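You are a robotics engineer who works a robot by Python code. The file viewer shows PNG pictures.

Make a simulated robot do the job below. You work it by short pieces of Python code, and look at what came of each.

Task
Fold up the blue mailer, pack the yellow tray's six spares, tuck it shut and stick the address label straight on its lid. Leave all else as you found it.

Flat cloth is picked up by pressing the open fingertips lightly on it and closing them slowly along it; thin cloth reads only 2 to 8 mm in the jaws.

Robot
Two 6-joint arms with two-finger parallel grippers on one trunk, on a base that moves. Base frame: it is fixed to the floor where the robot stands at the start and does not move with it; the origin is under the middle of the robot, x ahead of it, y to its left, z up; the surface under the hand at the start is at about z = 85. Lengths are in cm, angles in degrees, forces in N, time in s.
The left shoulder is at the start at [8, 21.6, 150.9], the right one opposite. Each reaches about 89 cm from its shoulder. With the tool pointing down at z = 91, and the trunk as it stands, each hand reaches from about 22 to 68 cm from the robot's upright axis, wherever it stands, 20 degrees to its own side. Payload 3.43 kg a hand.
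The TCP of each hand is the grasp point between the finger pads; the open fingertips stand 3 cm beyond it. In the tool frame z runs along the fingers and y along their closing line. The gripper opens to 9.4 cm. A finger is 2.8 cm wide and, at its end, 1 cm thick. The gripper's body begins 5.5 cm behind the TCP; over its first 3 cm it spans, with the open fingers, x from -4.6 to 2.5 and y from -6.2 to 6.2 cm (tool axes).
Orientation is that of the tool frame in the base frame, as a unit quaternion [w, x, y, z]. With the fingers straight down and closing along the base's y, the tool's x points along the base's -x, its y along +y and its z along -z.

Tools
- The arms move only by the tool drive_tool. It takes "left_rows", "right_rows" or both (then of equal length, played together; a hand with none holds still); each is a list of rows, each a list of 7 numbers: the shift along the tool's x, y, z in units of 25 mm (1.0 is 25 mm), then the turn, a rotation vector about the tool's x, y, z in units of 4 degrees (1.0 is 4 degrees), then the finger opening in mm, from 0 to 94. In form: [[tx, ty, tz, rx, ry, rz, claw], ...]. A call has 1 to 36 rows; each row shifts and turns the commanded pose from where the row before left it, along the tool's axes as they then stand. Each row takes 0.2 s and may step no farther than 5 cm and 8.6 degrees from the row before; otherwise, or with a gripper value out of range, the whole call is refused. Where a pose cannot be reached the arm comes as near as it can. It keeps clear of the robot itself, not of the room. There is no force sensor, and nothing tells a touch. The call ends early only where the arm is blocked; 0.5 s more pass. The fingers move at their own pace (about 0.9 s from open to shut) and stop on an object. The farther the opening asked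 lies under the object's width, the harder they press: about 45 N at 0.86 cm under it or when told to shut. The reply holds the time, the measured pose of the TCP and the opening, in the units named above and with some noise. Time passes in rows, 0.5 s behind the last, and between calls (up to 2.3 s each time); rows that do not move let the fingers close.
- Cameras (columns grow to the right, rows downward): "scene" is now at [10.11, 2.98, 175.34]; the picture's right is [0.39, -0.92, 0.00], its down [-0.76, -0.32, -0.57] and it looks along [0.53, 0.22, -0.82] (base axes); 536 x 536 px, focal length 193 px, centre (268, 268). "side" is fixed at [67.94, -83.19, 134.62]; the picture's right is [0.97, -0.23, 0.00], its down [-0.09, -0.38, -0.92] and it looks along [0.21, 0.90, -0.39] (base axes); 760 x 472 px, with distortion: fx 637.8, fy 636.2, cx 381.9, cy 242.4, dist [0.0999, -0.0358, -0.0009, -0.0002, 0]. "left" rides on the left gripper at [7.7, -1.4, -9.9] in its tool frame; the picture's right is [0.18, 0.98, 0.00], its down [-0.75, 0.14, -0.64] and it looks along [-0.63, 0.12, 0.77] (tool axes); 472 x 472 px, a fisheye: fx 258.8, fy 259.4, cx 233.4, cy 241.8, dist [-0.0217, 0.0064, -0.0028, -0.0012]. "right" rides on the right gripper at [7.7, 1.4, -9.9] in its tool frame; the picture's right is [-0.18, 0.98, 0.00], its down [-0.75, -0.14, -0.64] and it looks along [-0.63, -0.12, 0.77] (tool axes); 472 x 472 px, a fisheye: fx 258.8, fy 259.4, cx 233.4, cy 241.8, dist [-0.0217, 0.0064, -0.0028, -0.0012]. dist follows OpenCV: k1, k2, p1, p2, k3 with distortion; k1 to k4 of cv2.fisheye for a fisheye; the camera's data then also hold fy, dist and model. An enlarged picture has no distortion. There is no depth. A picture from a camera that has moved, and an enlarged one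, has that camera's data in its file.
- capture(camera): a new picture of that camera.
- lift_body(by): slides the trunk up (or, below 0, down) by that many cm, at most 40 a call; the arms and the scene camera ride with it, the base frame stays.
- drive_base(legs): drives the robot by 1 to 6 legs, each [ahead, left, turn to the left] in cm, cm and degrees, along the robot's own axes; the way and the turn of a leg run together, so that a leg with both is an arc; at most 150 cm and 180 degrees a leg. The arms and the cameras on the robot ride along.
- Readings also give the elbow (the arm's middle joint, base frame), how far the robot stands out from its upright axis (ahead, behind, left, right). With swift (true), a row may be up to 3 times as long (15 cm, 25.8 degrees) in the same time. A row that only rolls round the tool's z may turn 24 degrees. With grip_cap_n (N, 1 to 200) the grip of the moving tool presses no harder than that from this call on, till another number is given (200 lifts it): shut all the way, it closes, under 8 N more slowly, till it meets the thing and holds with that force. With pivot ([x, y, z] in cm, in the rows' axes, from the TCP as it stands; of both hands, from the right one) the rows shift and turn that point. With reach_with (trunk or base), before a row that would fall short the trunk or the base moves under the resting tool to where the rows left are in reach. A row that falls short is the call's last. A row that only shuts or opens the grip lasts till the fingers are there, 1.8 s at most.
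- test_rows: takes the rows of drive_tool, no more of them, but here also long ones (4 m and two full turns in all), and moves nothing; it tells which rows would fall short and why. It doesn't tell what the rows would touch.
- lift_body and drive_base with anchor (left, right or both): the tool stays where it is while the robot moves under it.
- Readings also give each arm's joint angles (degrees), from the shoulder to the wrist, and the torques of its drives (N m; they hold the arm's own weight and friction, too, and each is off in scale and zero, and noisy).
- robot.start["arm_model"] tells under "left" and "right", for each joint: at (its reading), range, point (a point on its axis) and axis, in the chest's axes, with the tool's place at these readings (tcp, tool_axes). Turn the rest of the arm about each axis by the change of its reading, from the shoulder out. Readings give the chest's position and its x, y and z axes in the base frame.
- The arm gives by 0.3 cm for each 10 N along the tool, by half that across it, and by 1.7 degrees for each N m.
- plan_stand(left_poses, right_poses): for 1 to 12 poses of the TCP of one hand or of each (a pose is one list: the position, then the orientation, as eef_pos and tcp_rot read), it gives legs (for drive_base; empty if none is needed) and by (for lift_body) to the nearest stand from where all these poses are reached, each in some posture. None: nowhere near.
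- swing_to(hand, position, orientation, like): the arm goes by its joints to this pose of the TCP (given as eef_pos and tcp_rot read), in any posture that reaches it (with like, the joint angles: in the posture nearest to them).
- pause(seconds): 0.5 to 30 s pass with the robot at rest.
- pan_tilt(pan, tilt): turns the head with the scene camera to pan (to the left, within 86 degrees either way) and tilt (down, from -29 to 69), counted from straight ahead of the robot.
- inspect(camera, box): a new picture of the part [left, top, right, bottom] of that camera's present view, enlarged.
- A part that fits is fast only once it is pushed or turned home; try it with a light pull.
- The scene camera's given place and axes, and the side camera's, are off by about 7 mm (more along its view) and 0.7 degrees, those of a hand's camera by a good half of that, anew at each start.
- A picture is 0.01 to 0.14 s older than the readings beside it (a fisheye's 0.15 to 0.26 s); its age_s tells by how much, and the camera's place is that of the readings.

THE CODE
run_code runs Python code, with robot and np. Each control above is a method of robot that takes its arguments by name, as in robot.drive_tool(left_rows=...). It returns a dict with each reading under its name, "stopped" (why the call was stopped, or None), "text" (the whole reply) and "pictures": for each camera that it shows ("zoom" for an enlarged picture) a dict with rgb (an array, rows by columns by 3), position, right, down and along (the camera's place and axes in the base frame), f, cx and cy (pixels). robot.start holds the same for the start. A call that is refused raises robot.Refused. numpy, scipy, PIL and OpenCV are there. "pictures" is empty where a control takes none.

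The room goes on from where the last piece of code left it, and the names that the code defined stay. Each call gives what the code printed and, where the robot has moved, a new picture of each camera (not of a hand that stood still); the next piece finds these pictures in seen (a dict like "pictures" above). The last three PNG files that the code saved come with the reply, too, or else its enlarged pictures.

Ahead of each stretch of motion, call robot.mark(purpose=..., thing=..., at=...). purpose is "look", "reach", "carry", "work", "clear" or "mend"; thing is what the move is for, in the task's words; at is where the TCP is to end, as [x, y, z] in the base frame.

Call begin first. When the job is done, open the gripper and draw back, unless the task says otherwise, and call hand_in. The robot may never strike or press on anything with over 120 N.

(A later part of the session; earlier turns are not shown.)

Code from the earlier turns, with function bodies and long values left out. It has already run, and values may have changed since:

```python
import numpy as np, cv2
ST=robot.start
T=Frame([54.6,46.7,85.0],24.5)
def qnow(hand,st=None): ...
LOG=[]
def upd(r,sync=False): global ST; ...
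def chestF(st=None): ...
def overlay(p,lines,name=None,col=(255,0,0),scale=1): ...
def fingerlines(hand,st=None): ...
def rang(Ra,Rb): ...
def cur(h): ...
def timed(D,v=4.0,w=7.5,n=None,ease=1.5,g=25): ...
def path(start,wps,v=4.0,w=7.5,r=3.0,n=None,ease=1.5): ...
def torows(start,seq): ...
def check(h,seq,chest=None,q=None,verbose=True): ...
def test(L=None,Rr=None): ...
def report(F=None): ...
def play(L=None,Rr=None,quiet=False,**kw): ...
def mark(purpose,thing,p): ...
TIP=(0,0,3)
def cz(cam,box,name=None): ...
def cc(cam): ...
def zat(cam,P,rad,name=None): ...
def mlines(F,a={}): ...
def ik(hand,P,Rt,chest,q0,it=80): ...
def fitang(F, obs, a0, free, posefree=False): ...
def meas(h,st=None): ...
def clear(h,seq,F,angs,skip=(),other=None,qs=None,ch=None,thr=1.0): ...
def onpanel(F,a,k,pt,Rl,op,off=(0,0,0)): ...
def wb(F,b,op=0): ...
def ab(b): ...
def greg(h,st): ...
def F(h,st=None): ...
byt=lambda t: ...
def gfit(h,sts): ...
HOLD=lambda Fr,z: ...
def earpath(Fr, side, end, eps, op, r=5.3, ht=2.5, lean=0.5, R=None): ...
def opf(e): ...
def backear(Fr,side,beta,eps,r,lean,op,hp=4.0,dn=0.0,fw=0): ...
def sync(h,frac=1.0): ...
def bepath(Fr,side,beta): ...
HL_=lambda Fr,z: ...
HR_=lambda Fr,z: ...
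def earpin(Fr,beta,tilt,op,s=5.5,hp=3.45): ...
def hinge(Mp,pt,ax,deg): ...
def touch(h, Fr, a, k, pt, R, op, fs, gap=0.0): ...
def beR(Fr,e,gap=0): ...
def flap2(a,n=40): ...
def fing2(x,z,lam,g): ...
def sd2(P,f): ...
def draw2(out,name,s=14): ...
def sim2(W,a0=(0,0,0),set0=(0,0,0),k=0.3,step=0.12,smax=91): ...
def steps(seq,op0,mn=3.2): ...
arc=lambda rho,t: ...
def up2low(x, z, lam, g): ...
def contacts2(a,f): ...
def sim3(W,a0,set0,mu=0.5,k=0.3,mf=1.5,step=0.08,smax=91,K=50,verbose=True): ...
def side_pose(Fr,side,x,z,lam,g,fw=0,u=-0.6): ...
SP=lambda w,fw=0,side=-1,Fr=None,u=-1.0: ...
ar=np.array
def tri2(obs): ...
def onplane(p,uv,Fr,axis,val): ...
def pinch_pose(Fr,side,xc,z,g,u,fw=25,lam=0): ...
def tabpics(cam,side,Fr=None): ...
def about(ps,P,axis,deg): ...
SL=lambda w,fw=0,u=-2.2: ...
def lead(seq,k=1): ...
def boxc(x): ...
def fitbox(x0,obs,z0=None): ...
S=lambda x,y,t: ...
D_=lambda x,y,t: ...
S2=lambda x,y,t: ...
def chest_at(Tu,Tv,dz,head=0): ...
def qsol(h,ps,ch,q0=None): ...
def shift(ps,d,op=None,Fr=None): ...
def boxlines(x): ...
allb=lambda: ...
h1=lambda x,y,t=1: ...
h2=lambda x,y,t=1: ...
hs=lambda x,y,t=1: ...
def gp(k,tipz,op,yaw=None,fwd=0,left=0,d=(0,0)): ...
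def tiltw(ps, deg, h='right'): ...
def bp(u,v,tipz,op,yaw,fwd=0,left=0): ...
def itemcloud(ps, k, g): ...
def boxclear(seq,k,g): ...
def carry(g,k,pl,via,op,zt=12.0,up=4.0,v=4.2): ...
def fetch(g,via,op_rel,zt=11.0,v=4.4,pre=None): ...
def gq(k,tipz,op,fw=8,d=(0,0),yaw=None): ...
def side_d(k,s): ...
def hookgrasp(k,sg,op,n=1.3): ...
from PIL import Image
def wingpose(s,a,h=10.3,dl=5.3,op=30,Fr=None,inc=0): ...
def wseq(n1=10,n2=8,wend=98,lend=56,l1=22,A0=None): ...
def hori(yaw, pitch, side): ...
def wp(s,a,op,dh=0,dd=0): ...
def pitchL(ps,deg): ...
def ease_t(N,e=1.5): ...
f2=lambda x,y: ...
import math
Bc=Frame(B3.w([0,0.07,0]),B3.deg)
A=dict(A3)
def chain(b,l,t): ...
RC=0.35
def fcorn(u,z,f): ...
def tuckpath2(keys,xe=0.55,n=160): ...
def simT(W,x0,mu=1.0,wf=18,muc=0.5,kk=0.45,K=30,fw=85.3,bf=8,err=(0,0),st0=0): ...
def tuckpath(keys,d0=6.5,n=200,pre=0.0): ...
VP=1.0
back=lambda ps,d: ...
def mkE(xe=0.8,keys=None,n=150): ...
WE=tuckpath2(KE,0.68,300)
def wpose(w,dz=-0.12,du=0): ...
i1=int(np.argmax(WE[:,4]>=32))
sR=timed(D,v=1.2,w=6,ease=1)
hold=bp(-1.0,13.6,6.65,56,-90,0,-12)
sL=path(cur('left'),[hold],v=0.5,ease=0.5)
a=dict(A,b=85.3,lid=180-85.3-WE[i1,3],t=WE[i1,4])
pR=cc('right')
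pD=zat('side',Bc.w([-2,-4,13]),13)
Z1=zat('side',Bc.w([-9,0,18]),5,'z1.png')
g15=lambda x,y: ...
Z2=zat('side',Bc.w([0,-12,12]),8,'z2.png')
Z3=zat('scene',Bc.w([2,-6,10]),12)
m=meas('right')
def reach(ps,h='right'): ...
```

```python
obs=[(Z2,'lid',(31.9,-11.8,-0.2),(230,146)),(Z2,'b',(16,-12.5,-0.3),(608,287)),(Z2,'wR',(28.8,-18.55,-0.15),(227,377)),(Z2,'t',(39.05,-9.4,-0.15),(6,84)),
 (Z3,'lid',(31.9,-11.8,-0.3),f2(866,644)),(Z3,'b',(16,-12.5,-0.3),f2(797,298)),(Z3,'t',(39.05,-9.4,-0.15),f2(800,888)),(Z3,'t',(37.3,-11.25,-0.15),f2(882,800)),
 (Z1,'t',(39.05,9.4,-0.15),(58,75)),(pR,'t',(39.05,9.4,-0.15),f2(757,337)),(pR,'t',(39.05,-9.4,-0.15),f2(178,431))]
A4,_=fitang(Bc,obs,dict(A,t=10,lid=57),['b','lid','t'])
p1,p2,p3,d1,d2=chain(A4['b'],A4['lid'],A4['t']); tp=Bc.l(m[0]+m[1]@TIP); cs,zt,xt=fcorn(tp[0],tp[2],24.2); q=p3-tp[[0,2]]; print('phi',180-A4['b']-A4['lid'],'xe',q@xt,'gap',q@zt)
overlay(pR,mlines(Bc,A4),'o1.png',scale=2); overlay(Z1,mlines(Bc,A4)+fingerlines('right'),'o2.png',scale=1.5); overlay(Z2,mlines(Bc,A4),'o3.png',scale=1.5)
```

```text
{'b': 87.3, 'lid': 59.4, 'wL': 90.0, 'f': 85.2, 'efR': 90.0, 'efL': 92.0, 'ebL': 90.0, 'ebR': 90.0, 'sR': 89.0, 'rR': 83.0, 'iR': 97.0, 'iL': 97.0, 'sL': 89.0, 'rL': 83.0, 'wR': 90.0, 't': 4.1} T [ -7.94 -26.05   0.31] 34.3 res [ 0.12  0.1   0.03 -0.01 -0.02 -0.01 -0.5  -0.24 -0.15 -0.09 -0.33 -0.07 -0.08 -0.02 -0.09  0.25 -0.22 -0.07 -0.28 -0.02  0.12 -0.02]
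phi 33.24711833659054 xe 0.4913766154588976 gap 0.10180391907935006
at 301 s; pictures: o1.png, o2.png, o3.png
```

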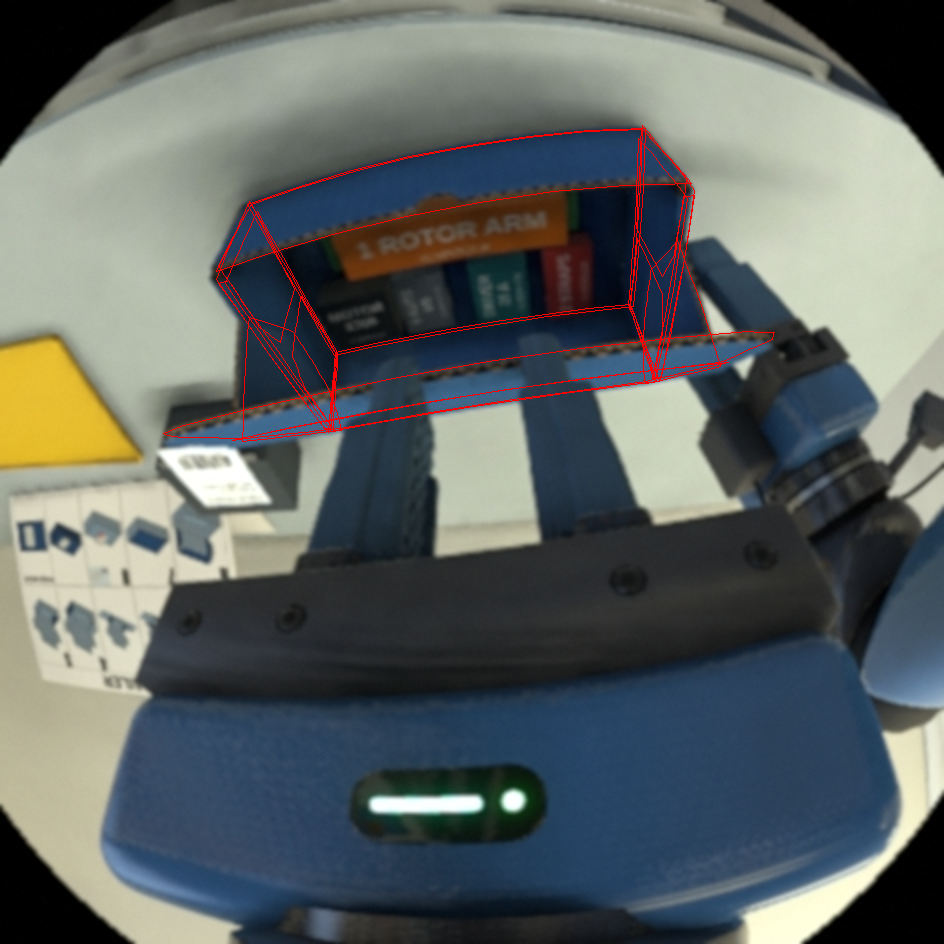

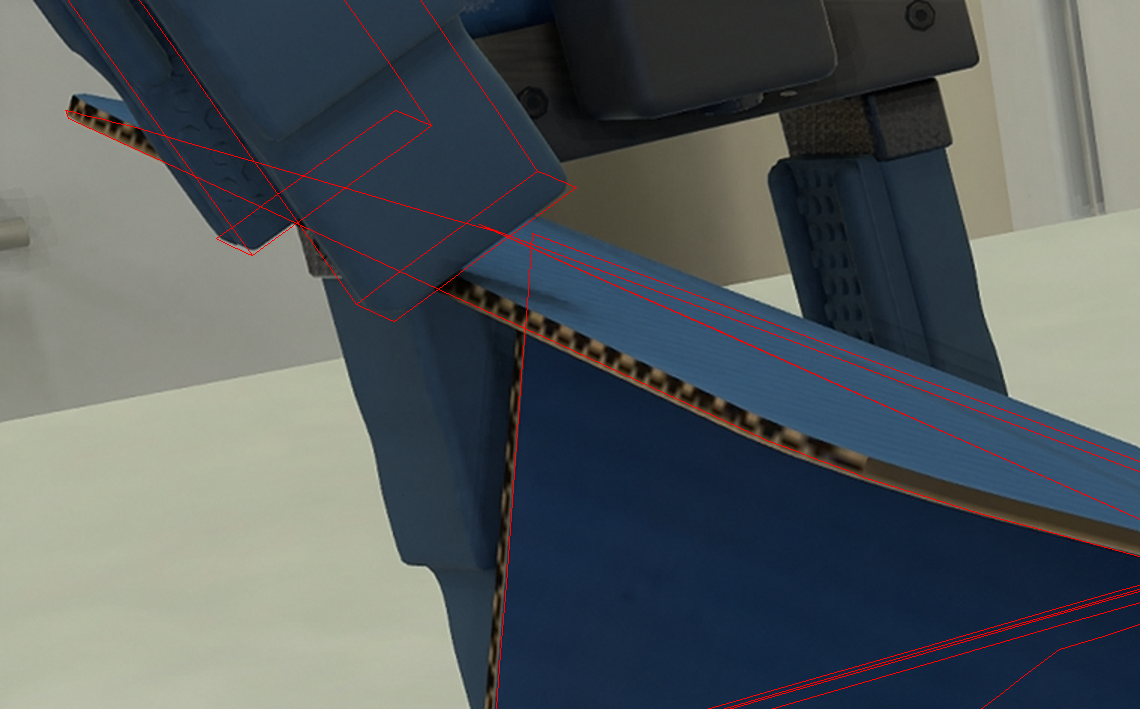

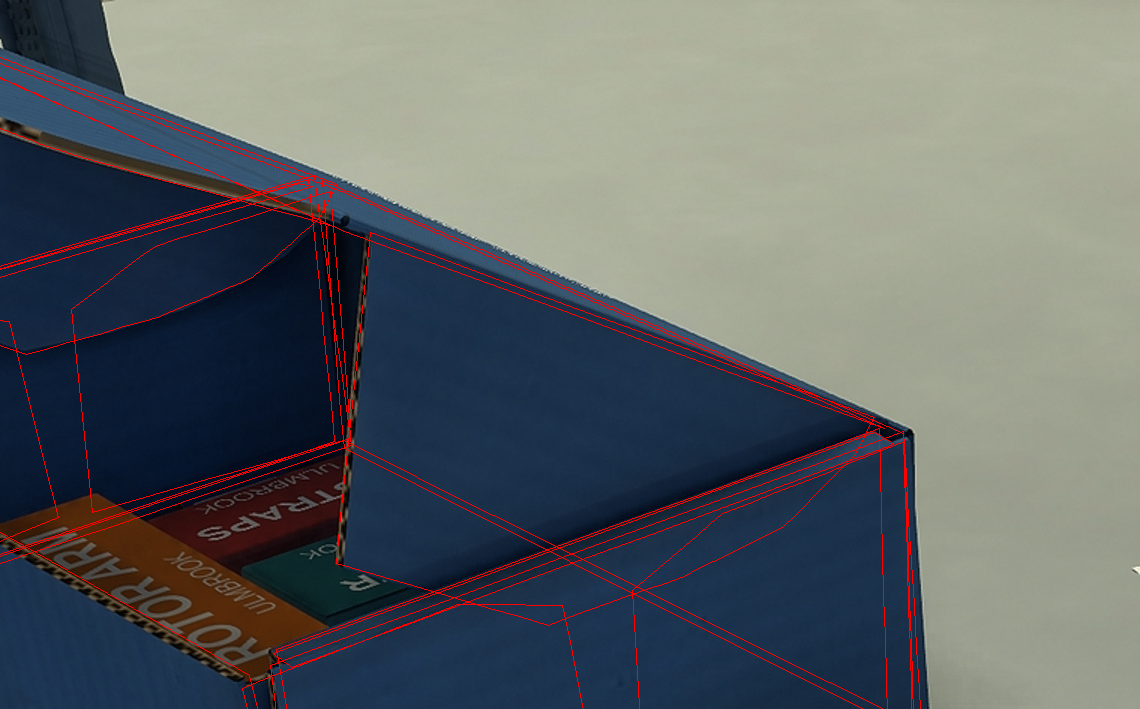

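```python
def tuckpath3(keys,xe=0.5,n=160,ge=0.32,gf=0.32):
    K=np.array(keys,float); s=np.r_[0,np.cumsum(np.abs(np.diff(K[:,0]))*2.2+np.abs(np.diff(K[:,1])))]; out=[]
    for x in np.linspace(0,s[-1],n):
        ph,t,f,b=[np.interp(x,s,K[:,i]) for i in range(4)]
        p1,p2,p3,d1,d2=chain(b,180-ph-b,t); nout=ar([d2[1],-d2[0]]); rel=(t-ph)-f; cs,zt,xt=fcorn(0,0,f)
        if rel<0: c=p3-zt*ge-xt*xe; dd=7.15
        else:
            g=ge+(gf-ge)*min(1,rel/10); dd=7.15-(xe+1.4-RC)-(RC+g-0.15)*math.radians(rel); c=p2+d2*dd+nout*(g+RC)-cs[1]
        out.append((c[0],c[1],f,ph,t,dd))
    return np.array(out)
KE=[(33.3,4,24,87.3),(34.5,14,23.5,85.3),(35.5,30,23.5,85.3),(35.5,60,23.5,85.3),(34,85,23,85.3),(31,106,18,85.3),(19.8,104,9,85.3)]
Ws=tuckpath3(KE,0.5,140)
for mu,wf,err in ((1.0,7,(0,0)),(0.6,7,(0,0)),(1.0,12,(0,0)),(1.0,7,(0.2,-0.2)),(1.0,7,(-0.2,0.2))):
    o=simT(Ws,[87.3,59.4,4],mu,wf,err=err,muc=0.3); i=np.argmax(o[:,4]<7.8); print(mu,wf,err,'at30',o[30,[0,1,2]].round(1),'entry',o[i,:4].round(1),'end',o[-1].round(1),'Fmax',o[:,5].max().round(1))
WE=tuckpath3(KE,0.5,300,0.1,0.18); print(WE[::20].round(1))
i1=int(np.argmax(WE[:,4]>=50)); i2=int(np.argmax(WE[:,4]>=105.5))
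D=[cur('right')]+[wpose(w,-0.1) for w in WE[6:]]
test(None,timed(D,v=1.2,w=6,ease=1))
sR=timed([cur('right')]+[wpose(w,-0.1) for w in WE[6:i1+1]],v=1.1,w=6,ease=1); print([Bc.l(p+R@TIP)[[0,2]].round(1) for p,R,o in sR])
```

```text
1.0 7 (0, 0) at30 [34.6 27.2 85.3] entry [ 26.6 103.1  85.2  -7. ] end [ 18.6 101.6  85.2  -7.1   5.6   5.    5.3] Fmax 5.1
0.6 7 (0, 0) at30 [34.5 26.9 85.3] entry [  7.3  22.9  85.4 -13.8] end [ -0.1  19.7  85.7 -13.8   5.2   1.7   0.1] Fmax 3.7
1.0 12 (0, 0) at30 [34.1 25.9 85.3] entry [ 26.5 103.1  85.2  -7. ] end [ 18.5 101.6  85.2  -7.1   5.6   5.    5.3] Fmax 5.1
1.0 7 (0.2, -0.2) at30 [34.9 30.5 85.3] entry [25.2 92.9 85.2 -8.2] end [ 12.6 102.7  85.2  -6.7   4.    7.3   3.9] Fmax 7.7
1.0 7 (-0.2, 0.2) at30 [36.  28.  85.3] entry [ 26.3 100.8  85.2  -7.3] end [ 20.9 100.   85.2  -7.4   6.3   4.4   5.7] Fmax 4.5
[[-10.5  20.2  24.   33.3   4.    7.2]
 [-10.6  19.6  23.6  34.2  11.6   7.2]
 [-10.7  18.9  23.5  34.9  19.8   7.2]
 [-10.8  18.   23.5  35.4  28.2   7.2]
 [-10.8  16.9  23.5  35.5  37.5   7.2]
 [-10.7  15.7  23.5  35.5  47.1   7.2]
 [-10.4  14.6  23.5  35.5  56.7   7.2]
 [-10.   13.7  23.4  35.2  65.6   5.6]
 [ -9.6  12.9  23.2  34.7  74.    5.5]
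 [ -9.2  12.1  23.   34.1  82.5   5.4]
 [ -8.7  11.4  21.8  33.3  90.1   5.4]
 [ -8.2  10.8  20.   32.2  97.4   5.3]
 [ -7.6  10.3  18.3  31.2 104.7   5.2]
 [ -7.8   9.4  15.3  27.7 105.4   5.2]
 [ -8.    8.4  12.1  23.6 104.7   5.1]]
right hand would fall short: row 3 (row 3: the arm would meet the robot's body; short by 1.2 cm and 0.0 degrees; another posture of the arm reaches the last pose; with reach_with the robot looks for a place from which the rows are in reach)
[array([-10.6,  19.6]), array([-10.7,  18.7]), array([-10.8,  17.7]), array([-10.8,  16.7]), array([-10.7,  15.7]), array([-10.6,  15.2])]
at 301 s; pictures: scene, side
```

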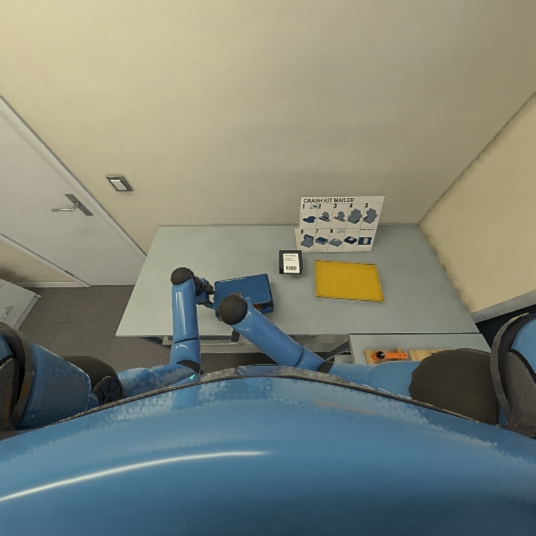

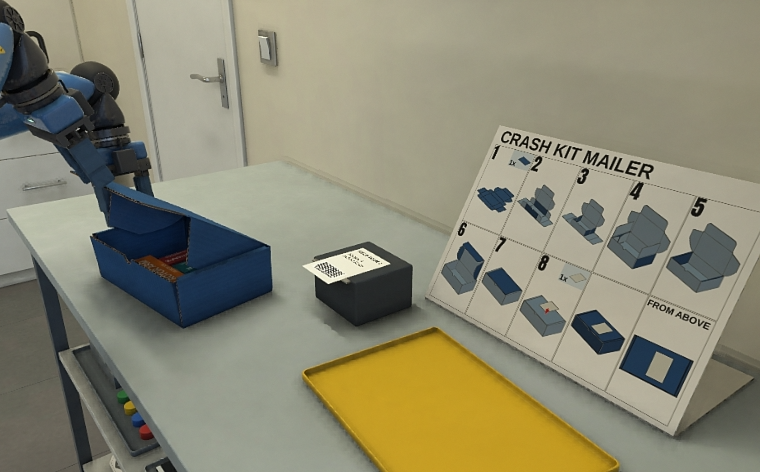

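```python
def wposeL(w,lam,dz=-0.1):
    ps=bp(w[0],VP-0.08,w[1]+dz,28,0,w[2])
    return about(ps,ps[0]+ps[1]@ar([0,-2.2,3.]),ps[1][:,0],-lam)
print(Bc.R.T@wposeL(WE[100],10)[1][:,2])
for nm,KE in (('a',[(33.3,4,24,87.3),(36,16,24,85.3),(39,33,26,85.3),(40,60,30,85.3),(37,85,28,85.3),(31,106,18,85.3),(19.8,104,9,85.3)]),
              ('b',[(33.3,4,24,87.3),(36,16,24,85.3),(39,33,29,85.3),(40,60,36,85.3),(37,85,32,85.3),(31,106,18,85.3),(19.8,104,9,85.3)])):
    Ws=tuckpath3(KE,0.5,130)
    for mu,wf,err in ((1.0,7,(0,0)),(0.6,7,(0,0)),(1.0,7,(0.2,-0.2)),(1.0,7,(-0.2,0.2))):
        o=simT(Ws,[87.3,59.4,4],mu,wf,err=err,muc=0.3); i=np.argmax(o[:,4]<7.8); print(nm,mu,wf,err,'at30',o[30,[0,1,2]].round(1),'entry',o[i,:4].round(1),'end',o[-1].round(1),'Fmax',o[:,5].max().round(1))
    WE=tuckpath3(KE,0.5,300,0.1,0.18)
    for L in (0,8,14):
        lam=np.interp(WE[:,4],[4,16,40,75,100,200],[0,0,L,L,0,0]); lam[np.argmax(WE[:,4]):]=0
        s=timed([cur('right')]+[wposeL(w,l) for w,l in zip(WE[6:],lam[6:])],v=1.2,w=6,ease=1)
        print(nm,L,len(s),robot.test_rows(right_rows=torows(cur('right'),s))['text'][:110])
```

```text
[ 0.39  0.17 -0.9 ]
a 1.0 7 (0, 0) at30 [37.4 26.7 85.2] entry [24.4 89.  85.2 -8.7] end [11.3 97.7 85.2 -7.2  3.6  8.5  3.3] Fmax 8.9
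a 0.6 7 (0, 0) at30 [36.2 24.1 85.3] entry [  6.5  20.3  85.4 -13.9] end [ -0.1  14.5  85.8 -14.    5.8   1.7   0.1] Fmax 3.1
a 1.0 7 (0.2, -0.2) at30 [37.8 30.4 85.3] entry [25.2 93.5 85.2 -8.2] end [ 11.6 102.4  85.2  -6.6   3.7   8.    3.6] Fmax 8.4
a 1.0 7 (-0.2, 0.2) at30 [38.7 27.  85.2] entry [ 26.1 100.8  85.2  -7.3] end [ 20.9 100.   85.2  -7.4   6.3   4.4   5.7] Fmax 4.5
a 0 13 right hand would fall short: row 2, 3, 4 (row 2: the arm would meet the robot's body; short by 0.7 cm and 1.0 
a 8 13 every row is in reach
a 14 14 every row is in reach
b 1.0 7 (0, 0) at30 [37.4 26.9 85.2] entry [ 26.5 103.1  85.2  -7. ] end [ 18.7 101.6  85.2  -7.1   5.6   4.9   5.3] Fmax 5.0
b 0.6 7 (0, 0) at30 [36.5 24.8 85.2] entry [24.5 90.9 85.2 -8.5] end [11.8 98.1 85.2 -7.2  3.7  8.1  3.4] Fmax 8.5
b 1.0 7 (0.2, -0.2) at30 [37.9 30.7 85.2] entry [24.7 89.8 85.2 -8.6] end [ 10.6 102.   85.2  -6.6   3.4   8.9   3.3] Fmax 9.4
b 1.0 7 (-0.2, 0.2) at30 [38.6 26.7 85.2] entry [ 26.2 100.8  85.2  -7.3] end [ 21.1 100.1  85.2  -7.4   6.3   4.4   5.8] Fmax 4.5
b 0 13 right hand would fall short: row 2, 3, 4, 5 (row 2: the arm would meet the robot's body; short by 1.0 cm and 4
b 8 13 every row is in reach
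b 14 15 every row is in reach
at 301 s; pictures: scene, side
```

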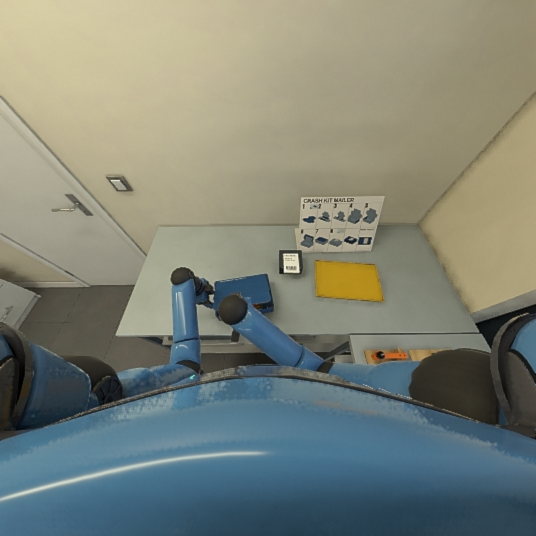

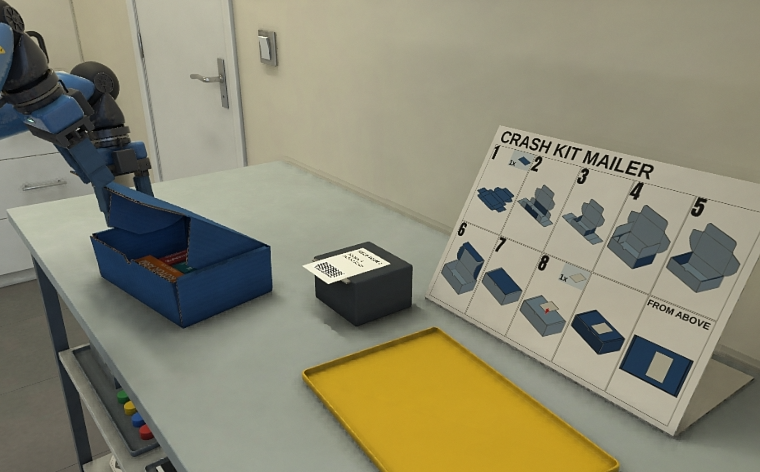

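```python
KE=[(33.3,4,24,87.3),(35,16,25,85.3),(36,33,31,85.3),(36,60,39,85.3),(35,82,38,85.3),(31,106,19,85.3),(19.8,104,9,85.3)]
Ws=tuckpath3(KE,0.5,130)
for mu,wf,err in ((1.0,7,(0,0)),(0.6,7,(0,0)),(1.0,7,(0.2,-0.2))):
    o=simT(Ws,[87.3,59.4,4],mu,wf,err=err,muc=0.3); i=np.argmax(o[:,4]<7.8); print(mu,wf,err,'at30',o[30,[0,1,2]].round(1),'entry',o[i,:4].round(1),'end',o[-1].round(1),'Fmax',o[:,5].max().round(1))
WE=tuckpath3(KE,0.5,300,0.1,0.18)
for L in (10,13,16):
    lam=np.interp(WE[:,4],[4,10,45,72,102,200],[0,0,L,L,0,0]); lam[np.argmax(WE[:,4]):]=0
    DD=[wposeL(w,l) for w,l in zip(WE,lam)]
    s=timed([cur('right')]+DD[6:],v=1.2,w=6,ease=1); t=robot.test_rows(right_rows=torows(cur('right'),s))['text']; print(L,len(s),t[:110])
    if 'every' in t: break
i1=int(np.argmax(WE[:,4]>=50))
if 'every' in t:
    sR=timed([cur('right')]+DD[6:i1+1],v=1.0,w=5,ease=1); print([Bc.l(p+R@TIP)[[0,2]].round(1) for p,R,o in sR])
    mark('work','mailer tuck flap',sR[-1]); play(None,sR,quiet=True); print('short' in ST['text'] or 'out of reach' in ST['text']); report(Bc); print(F('left'),F('right'))
    a=dict(A,b=85.3,lid=180-85.3-WE[i1,3],t=WE[i1,4])
    pR=cc('right'); overlay(pR,mlines(Bc,a),'o1.png',scale=2)
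    pD=zat('side',Bc.w([-2,-4,13]),13); overlay(pD,mlines(Bc,a),'o3.png',scale=1.5)
    Z1=zat('side',Bc.w([-9,0,16]),5,'z1.png')
```

```text
1.0 7 (0, 0) at30 [35.1 29.3 85.3] entry [ 26.5 103.2  85.2  -7. ] end [ 19.  101.8  85.2  -7.1   5.7   4.8   5.4] Fmax 4.9
0.6 7 (0, 0) at30 [34.9 28.9 85.3] entry [22.9 80.8 85.2 -9.6] end [ 9.8 83.5 85.  -8.8  3.5 24.   2.8] Fmax 28.2
1.0 7 (0.2, -0.2) at30 [35.5 32.9 85.3] entry [23.2 83.7 85.2 -9.3] end [ 9.8 83.4 85.  -8.8  3.5 31.2  2.9] Fmax 36.1
10 14 every row is in reach
[array([-10.6,  19.7]), array([-10.7,  18.8]), array([-10.9,  18. ]), array([-11. ,  17.1]), array([-10.9,  16.3]), array([-10.8,  15.8])]
False
left at [-0.72 14.26 10.62] meas-cmd [0.28 0.04 1.04] rot err 1.1 open 5.56 tq [-1.17, -0.86, 0.56, 0.69, -0.06, -1.33, -0.35]
right at [-12.89   0.06  18.31] meas-cmd [-0.32 -0.3   0.12] rot err 1.2 open 2.88 tq [2.23, 11.89, -0.82, 6.05, -0.46, 2.2, 0.08]
t 302.6 chest z 150.64
[ 6.21  2.87 11.02] [-10.56  -9.25   5.04]
at 303 s; pictures: scene, right, side, o1.png, o3.png, z1.png
```

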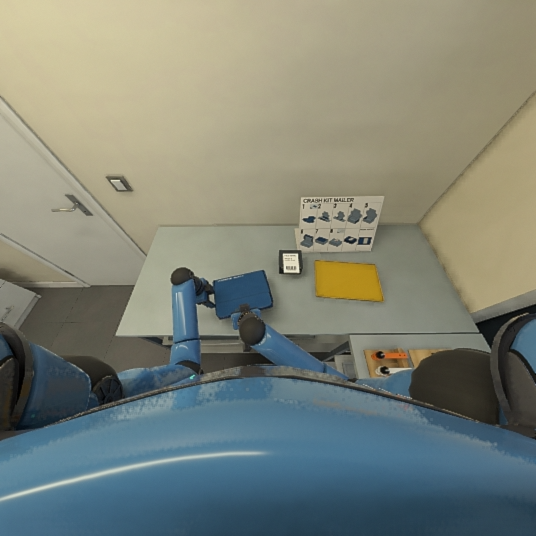

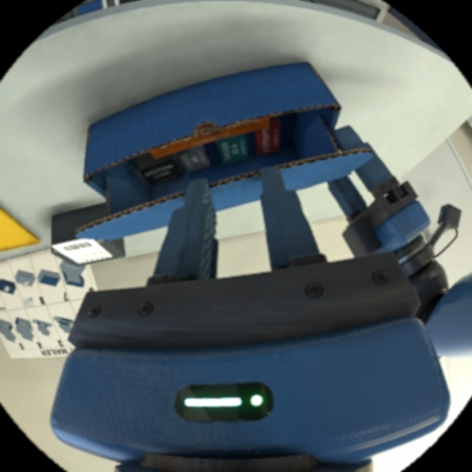

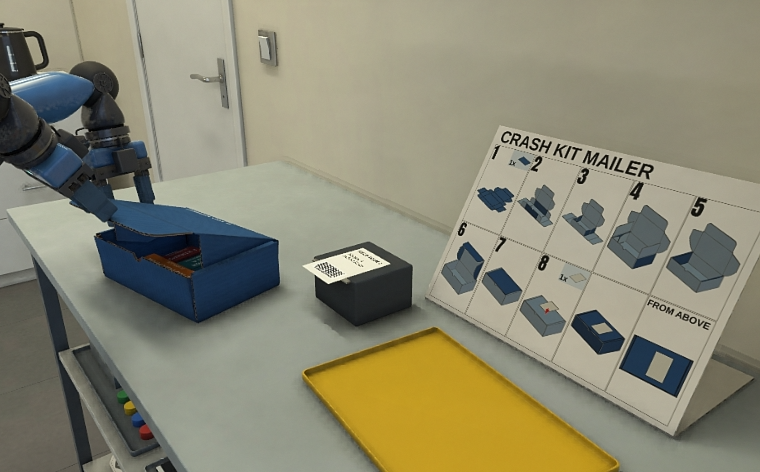

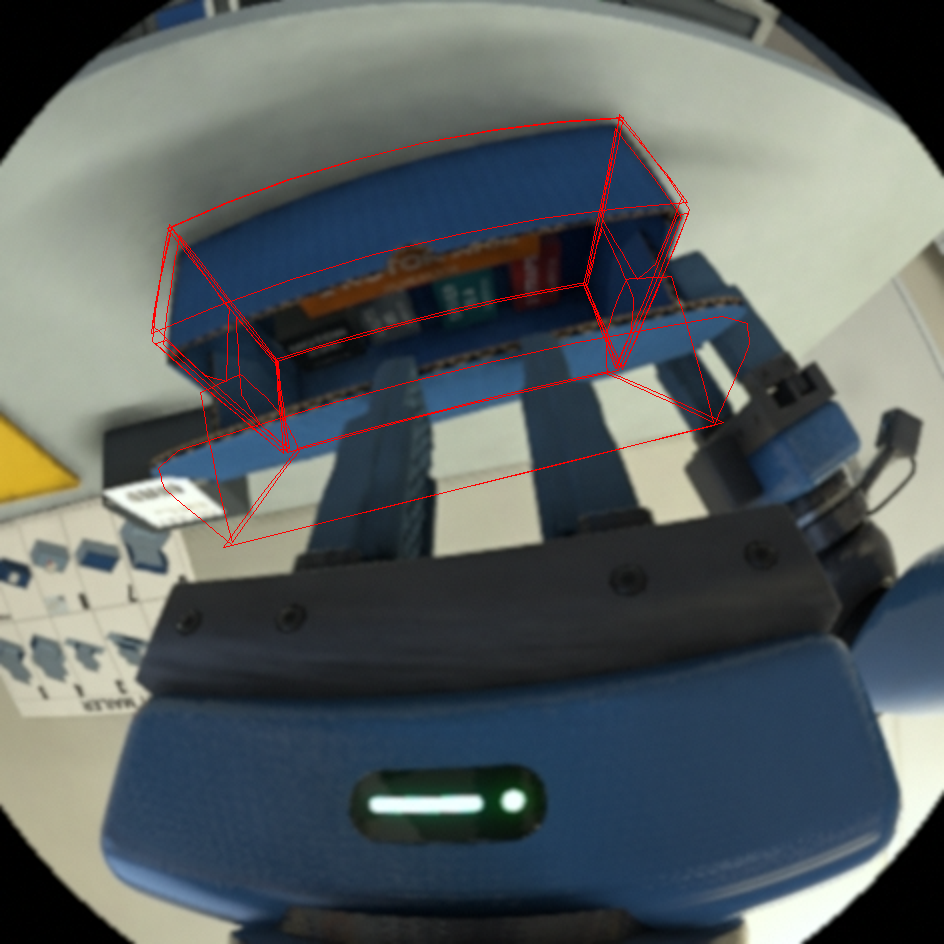

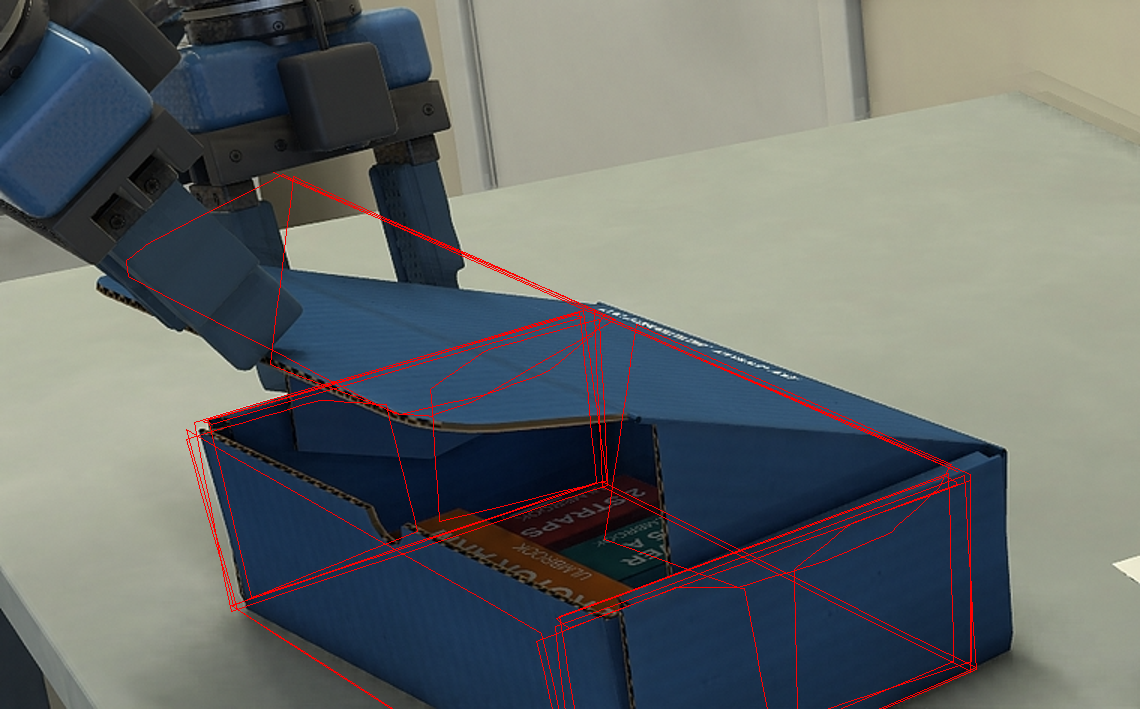

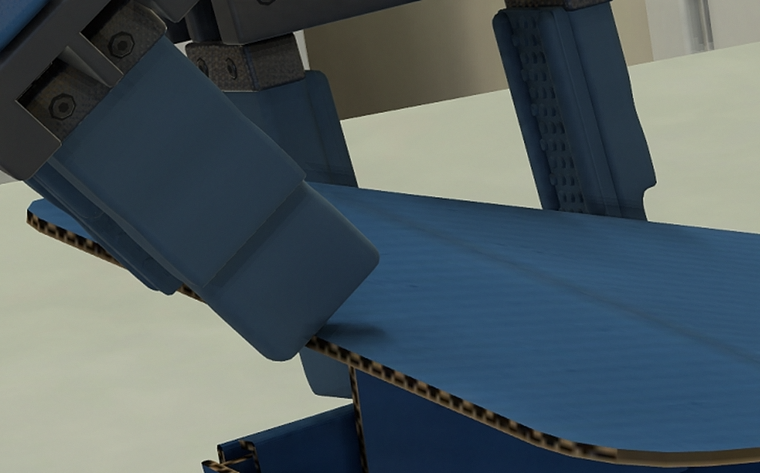

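```python
P1=cz('side',[150,225,300,335],'f1.png'); P2=zat('scene',Bc.w([0,0,10]),19); Image.fromarray(P2['rgb']).resize((1072,1072),Image.BICUBIC).save('f2.png')
P3=cz('side',[80,185,230,295],'f3.png')
```

```text
at 303 s; pictures: f1.png, f2.png, f3.png
```

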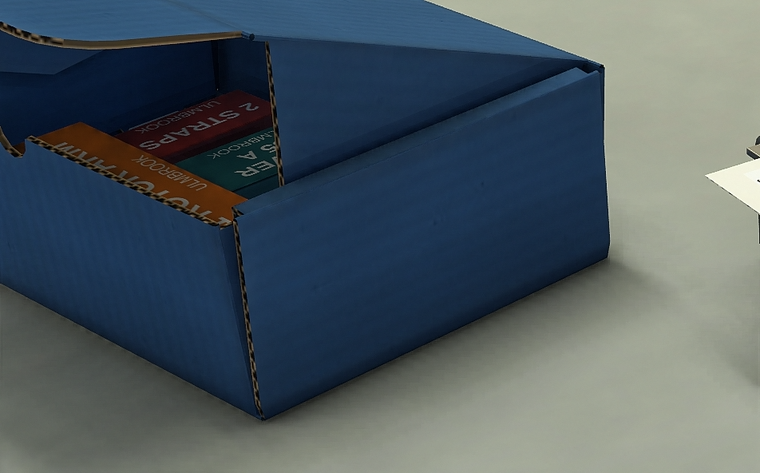

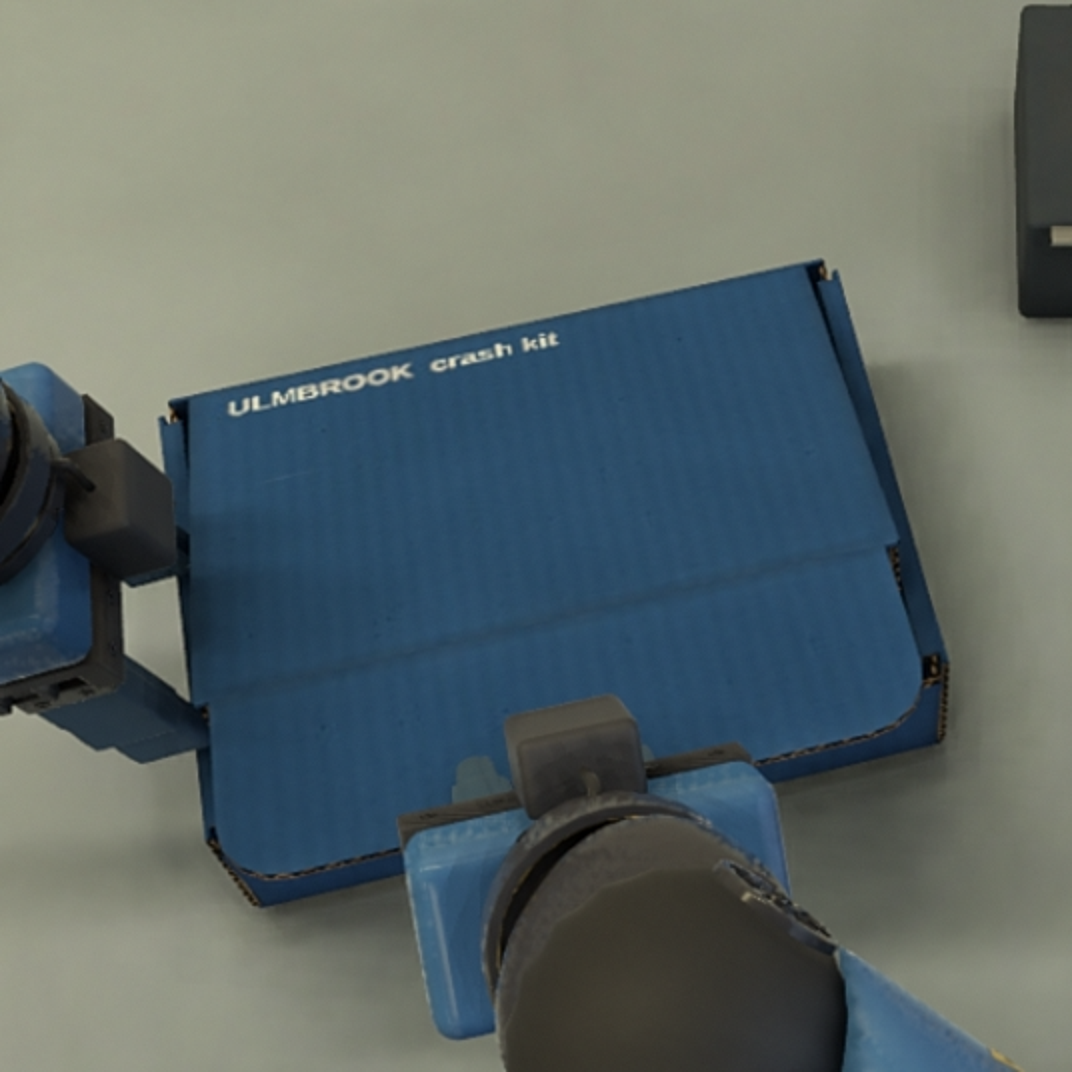

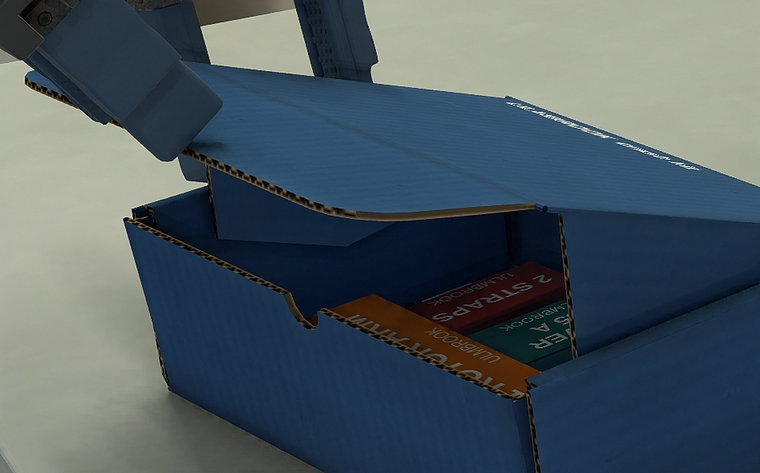

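```python
obs=[(P1,'sR',(-8.3,-12.75,-0.3),(263,417)),(P1,'sR',(8.3,-12.75,-0.3),(609,256)),(P1,'b',(16,-12.5,-0.3),(604,66)),(P1,'lid',(31.9,-11.8,-0.2),(251,36)),
 (P2,'lid',(31.9,11.8,-0.3),f2(193,705)),(P2,'lid',(31.9,-11.8,-0.3),f2(898,543)),(P2,'b',(16,12.5,-0.3),f2(169,401)),(P2,'b',(16,-12.5,-0.3),f2(823,261)),
 (P2,'f',(-8.2,12.5,-0.3),f2(260,906)),(P2,'f',(-8.2,-12.5,-0.3),f2(941,740)),
 (P3,'f',(-16,12.5,-0.15),(126,219)),(P3,'f',(-16,-12.5,-0.15),(527,396)),(P3,'f',(-8.2,12.5,-0.15),(167,388)),(P3,'t',(39.05,-9.4,-0.15),(335,213)),(P3,'t',(39.05,9.4,-0.15),(32,85)),(P3,'b',(16,12.5,-0.3),(506,97))]
A5,B5=fitang(Bc,obs,dict(A,t=3,lid=72,b=85.5),['b','f','lid','t'],True); print(Bc.l(B5.o),B5.deg-Bc.deg,'phi',180-A5['b']-A5['lid'])
overlay(P3,mlines(B5,A5),'o1.png',scale=1.5); overlay(P1,mlines(B5,A5),'o2.png',scale=1.5)
def tpinch(a,op,d=4.3,vin=2.3,Fr=None,out=0):
    z=ar([0,1.,0]); x=ar([-1.,0,0]); Rl=np.c_[x,np.cross(z,x),z]
    return onpanel(Fr or Bc,a,'t',[31.9+d,-11.25+vin-out,-0.15],Rl,op,TIP)
for ph,t in ((28,0),(30,50),(30,96),(22,96)):
    a=dict(A5,lid=180-A5['b']-ph,t=t); ps=tpinch(a,6,Fr=B5)
    for q0 in ([-10,-10,100,-80,-90,0],[-10,-10,100,-80,-90,140],[-10,-10,100,-80,-90,-140]):
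        q,e,mm=ik('right',ps[0],ps[1],chestF(),np.array(q0,float),200)
        if e<0.05: print(ph,t,q.round(0),round(mm),T.l(ps[0]+ps[1]@ar([9,1.4,-11])).round(1)); break
print(qnow('right'),rang(cur('right')[1],tpinch(dict(A5,lid=66,t=0),6,Fr=B5)[1]))
```

```text
{'b': 85.8, 'lid': 72.9, 'wL': 90.0, 'f': 86.3, 'efR': 90.0, 'efL': 92.0, 'ebL': 90.0, 'ebR': 90.0, 'sR': 89.0, 'rR': 83.0, 'iR': 97.0, 'iL': 97.0, 'sL': 89.0, 'rL': 83.0, 'wR': 90.0, 't': 8.2} T [ -6.66 -25.68   0.31] 38.2 res [ 0.02  0.05  0.09 -0.16  0.05  0.02  0.19  0.06 -0.04  0.01  0.05 -0.14 -0.01  0.05 -0.13 -0.07  0.36  0.12 -0.32  0.21  0.13 -0.06 -0.39 -0.01  0.29  0.14
 -0.52 -0.07 -0.19  0.05  0.06  0.03]
[1.33 0.15 0.  ] 3.8794065410120666 phi 21.30698873059093
28 0 [   1.   11.   60.   85. -104. -171.] 1 [ -3.  -48.4  12. ]
30 50 [   1.   15.   49.   84. -103.  134.] 12 [ -1.3 -48.   16.2]
30 96 [  -0.   28.   22.   81. -100.   73.] 9 [ -3.  -48.4  19.6]
[-58.1  -8.1 115.1 -19.2 -76.2  44.8] 134.6606437288199
at 303 s; pictures: o1.png, o2.png
```

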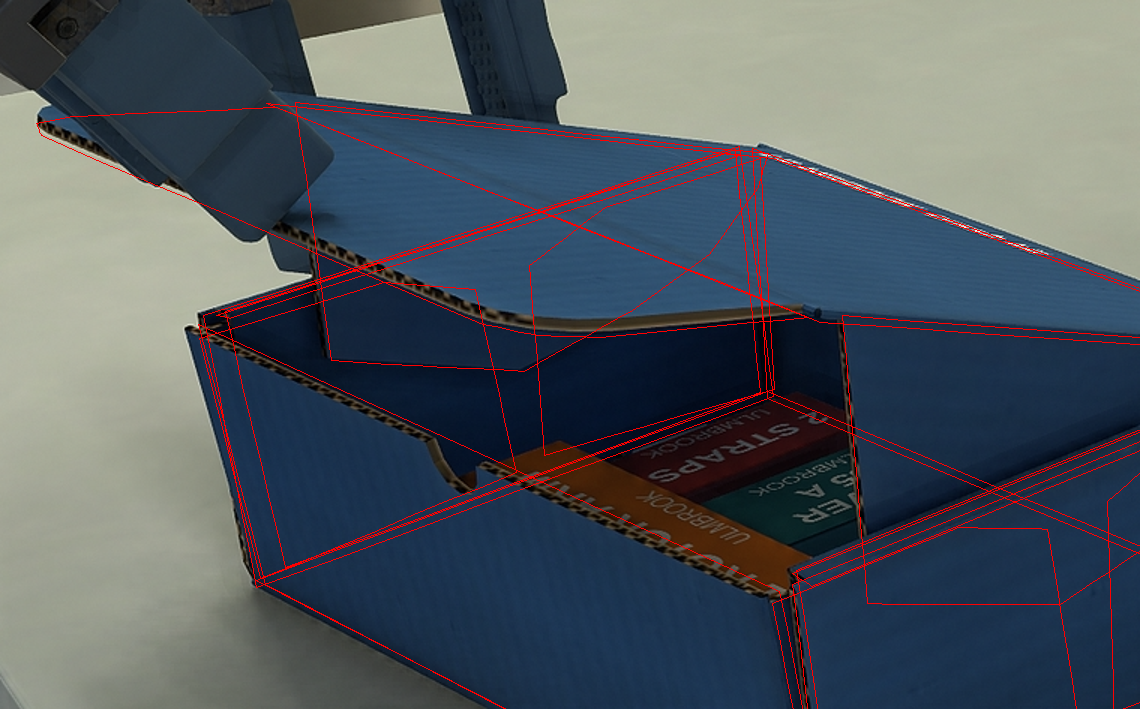

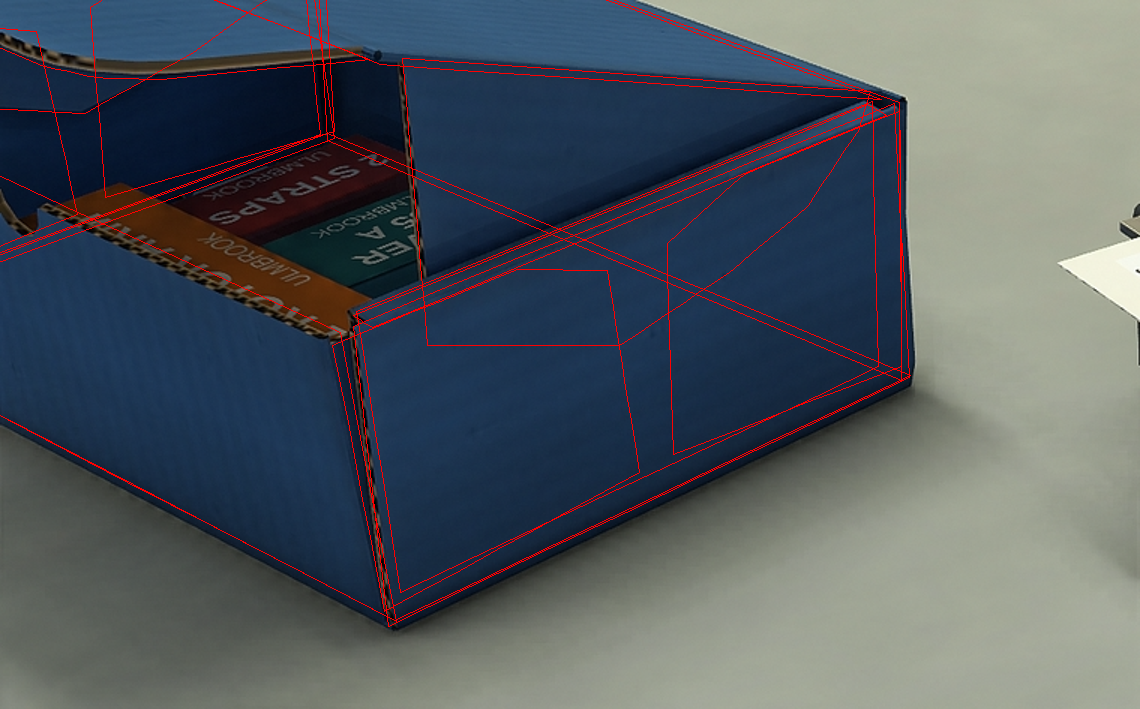

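```python
Bold=Bc; Bc=B5; A=dict(A5)
c=cur('left'); ml=meas('left'); print(Bc.l(ml[0]+ml[1]@TIP), Bc.l(meas('right')[0]+meas('right')[1]@ar([0,-1.9,3])))
stop=bp(10.15,0.2,5.9,0,-90,0,-4)
wps=[shift(c,[0,0.4,3.2],Fr=Bc),bp(8.0,14.2,11.0,0,-90,0,-10),bp(12.0,7.5,9.5,0,-90,0,-6),bp(11.9,0.6,6.1,0,-90,0,-4),stop]
sL=path(c,wps,v=3.4,w=8,r=2.0,ease=1.5); sL=[(p,R,56. if i<2 else 0.) for i,(p,R,o) in enumerate(sL)]
qs=check('left',sL); clear('left',sL[1:],Bc,dict(A,lid=A['lid']-3),qs=qs[1:],other=([cur('right')],[qnow('right')]),thr=1.2)
for ps,q in zip(sL,qs): print(Bc.l(ps[0]+ps[1]@TIP).round(1),q.round(0))
test(sL,None)
KE=[(24,14,36,85.8),(30,33,37,85.8),(35,60,40,85.8),(35,82,38,85.8),(31,106,19,85.8),(19.8,104,9,85.8)]
WE=tuckpath3(KE,0.5,300,0.1,0.18); print(WE[::25].round(1))
sF=[wposeL(w,0) for w in WE[::15]]; angs=[dict(A,lid=180-85.8-w[3],t=w[4]) for w in WE[::15]]
q2=check('right',sF); clear('right',sF,Bc,angs,qs=q2,other=([stop],[qs[-1]]),thr=0.6); clear('left',[stop]*len(angs),Bc,angs,qs=[qs[-1]]*len(angs),thr=1.5)
```

```text
[-1.09 13.58  7.69] [-12.4   -0.65  15.65]
left rows 11 ik err 0.00 margin 12 jump 6 lowest(elbow/wrist/cam) 16.9 q end [ -6.  26.  62.   4. -86. -70.]
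left clearance {('lid', 'tip+'): (0.6, 0), ('wL', 'tip+'): (0.6, 0), ('wL', 'tip-'): (0.9, 1), 'bench': (6.1, 9), 'other hand': (2.6, 9), ('lid', 'tip-'): (0.2, 9), ('b', 'tip-'): (0.2, 9), ('b', 'fin-'): (0.9, 9), ('lid', 'fin-'): (0.8, 9)}
[-1.4 13.7  7.7] [  13.    1.   98.   12. -100.  -91.]
[-0.2 14.   9.9] [  13.    3.  100.   12. -103.  -90.]
[ 2.8 14.1 10.4] [  13.    8.   95.   11. -103.  -89.]
[ 5.8 14.1 10.7] [  13.   13.   90.   11. -102.  -88.]
[ 8.6 13.1 10.7] [  11.   17.   83.   10. -100.  -85.]
[10.1 10.7 10.2] [  7.  20.  78.   8. -97. -82.]
[11.5  8.1  9.6] [  4.  23.  72.   6. -94. -80.]
[12.   5.4  8.5] [  0.  25.  67.   5. -91. -77.]
[11.9  2.7  7.1] [ -3.  27.  62.   4. -88. -74.]
[11.1  0.4  6. ] [ -6.  27.  59.   4. -85. -71.]
[10.1  0.2  5.9] [ -6.  26.  62.   4. -86. -70.]
every row is in reach
[[-12.4  15.7  36.   24.   14.    7.2]
 [-12.3  15.7  36.4  26.4  21.5   7.2]
 [-12.   15.6  36.8  28.7  29.    7.2]
 [-11.7  15.4  37.5  30.8  37.1   7.2]
 [-11.3  14.9  38.5  32.4  46.2   7.2]
 [-10.7  14.4  39.5  34.1  55.2   7.2]
 [-10.1  13.5  39.5  35.   65.9   7.2]
 [ -9.2  12.3  38.3  35.   78.6   5.6]
 [ -8.7  11.5  32.7  33.9  88.8   5.5]
 [ -8.1  10.7  25.3  32.3  98.    5.3]
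 [ -7.7  10.1  18.3  30.2 105.9   5.2]
 [ -8.    8.8  13.6  24.9 104.9   5.2]]
right rows 20 ik err 0.01 margin 27 jump 7 lowest(elbow/wrist/cam) 15.3 q end [-48.  10.  88.  -7. -88.  34.]
right clearance {('t', 'tip+'): (-0.1, 11), ('t', 'tip-'): (-0.1, 11), 'bench': (8.2, 19), 'other hand': (-0.1, 19), ('f', 'tip+'): (0.2, 19), ('f', 'tip-'): (0.2, 19)}
left clearance {('b', 'tip+'): (1.3, 19), ('b', 'tip-'): (0.2, 0), ('b', 'fin-'): (0.9, 0), ('lid', 'tip+'): (1.3, 19), ('lid', 'tip-'): (0.2, 0), ('lid', 'fin-'): (0.7, 15), 'bench': (6.1, 0)}
at 303 s; pictures: scene, side
```

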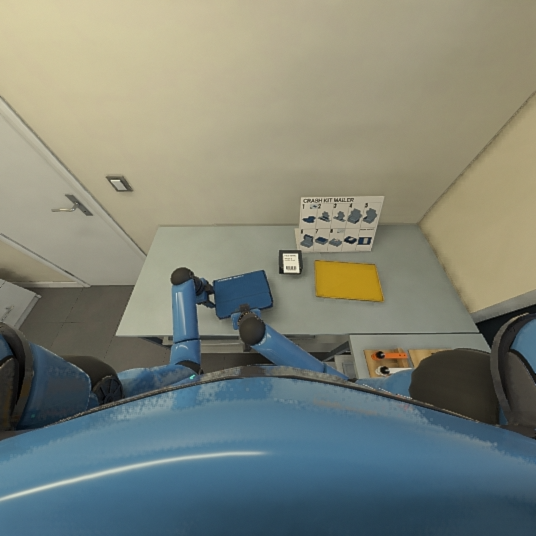

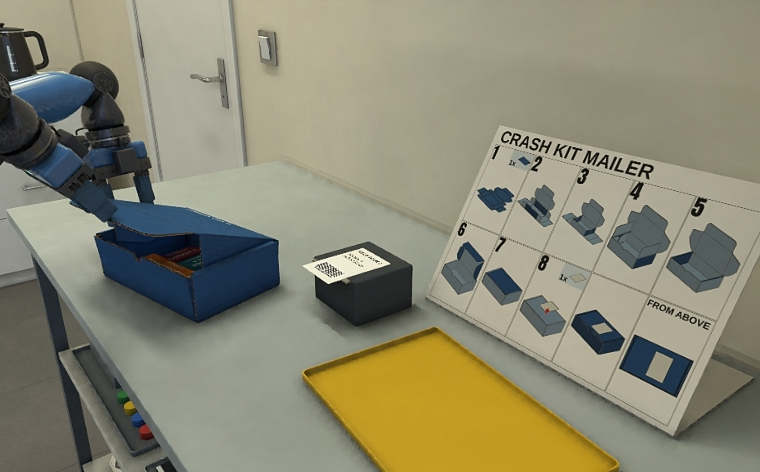

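```python
stop=bp(10.15,-0.6,6.5,0,-90,0,-30)
wps=[shift(c,[0,0.4,3.2],Fr=Bc),bp(8.0,14.0,11.2,0,-90,0,-18),bp(12.0,7.0,9.8,0,-90,0,-26),bp(11.9,-0.2,6.7,0,-90,0,-30),stop]
sL=path(c,wps,v=3.4,w=8,r=2.0,ease=1.5); sL=[(p,R,56. if i<2 else 0.) for i,(p,R,o) in enumerate(sL)]
qs=check('left',sL); clear('left',sL[1:],Bc,dict(A,lid=A['lid']-3),qs=qs[1:],other=([cur('right')],[qnow('right')]),thr=1.2)
clear('right',sF,Bc,angs,qs=q2,other=([stop],[qs[-1]]),thr=0.0); clear('left',[stop]*len(angs),Bc,angs,qs=[qs[-1]]*len(angs),thr=1.5)
test(sL,None)
```

```text
left rows 10 ik err 0.00 margin 12 jump 7 lowest(elbow/wrist/cam) 11.8 q end [  4.  22.  64.  30. -81. -84.]
left clearance {('lid', 'tip+'): (0.6, 0), ('wL', 'tip+'): (0.6, 0), ('wL', 'tip-'): (0.9, 0), 'bench': (6.1, 8), 'other hand': (5.9, 8), ('lid', 'tip-'): (0.2, 8), ('b', 'fin-'): (0.5, 8), ('lid', 'fin-'): (0.5, 8), ('b', 'tip-'): (0.2, 8)}
right clearance {('t', 'tip+'): (-0.1, 11), ('t', 'tip-'): (-0.1, 11), 'bench': (8.2, 19), 'other hand': (4.9, 19)}
left clearance {('b', 'tip+'): (1.3, 19), ('b', 'fin+'): (1.4, 0), ('b', 'tip-'): (0.2, 0), ('b', 'fin-'): (0.5, 19), ('lid', 'tip+'): (1.3, 19), ('lid', 'fin+'): (1.4, 0), ('lid', 'tip-'): (0.2, 0), ('lid', 'fin-'): (0.5, 19), 'bench': (6.1, 0)}
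every row is in reach
at 303 s; pictures: scene, side
```

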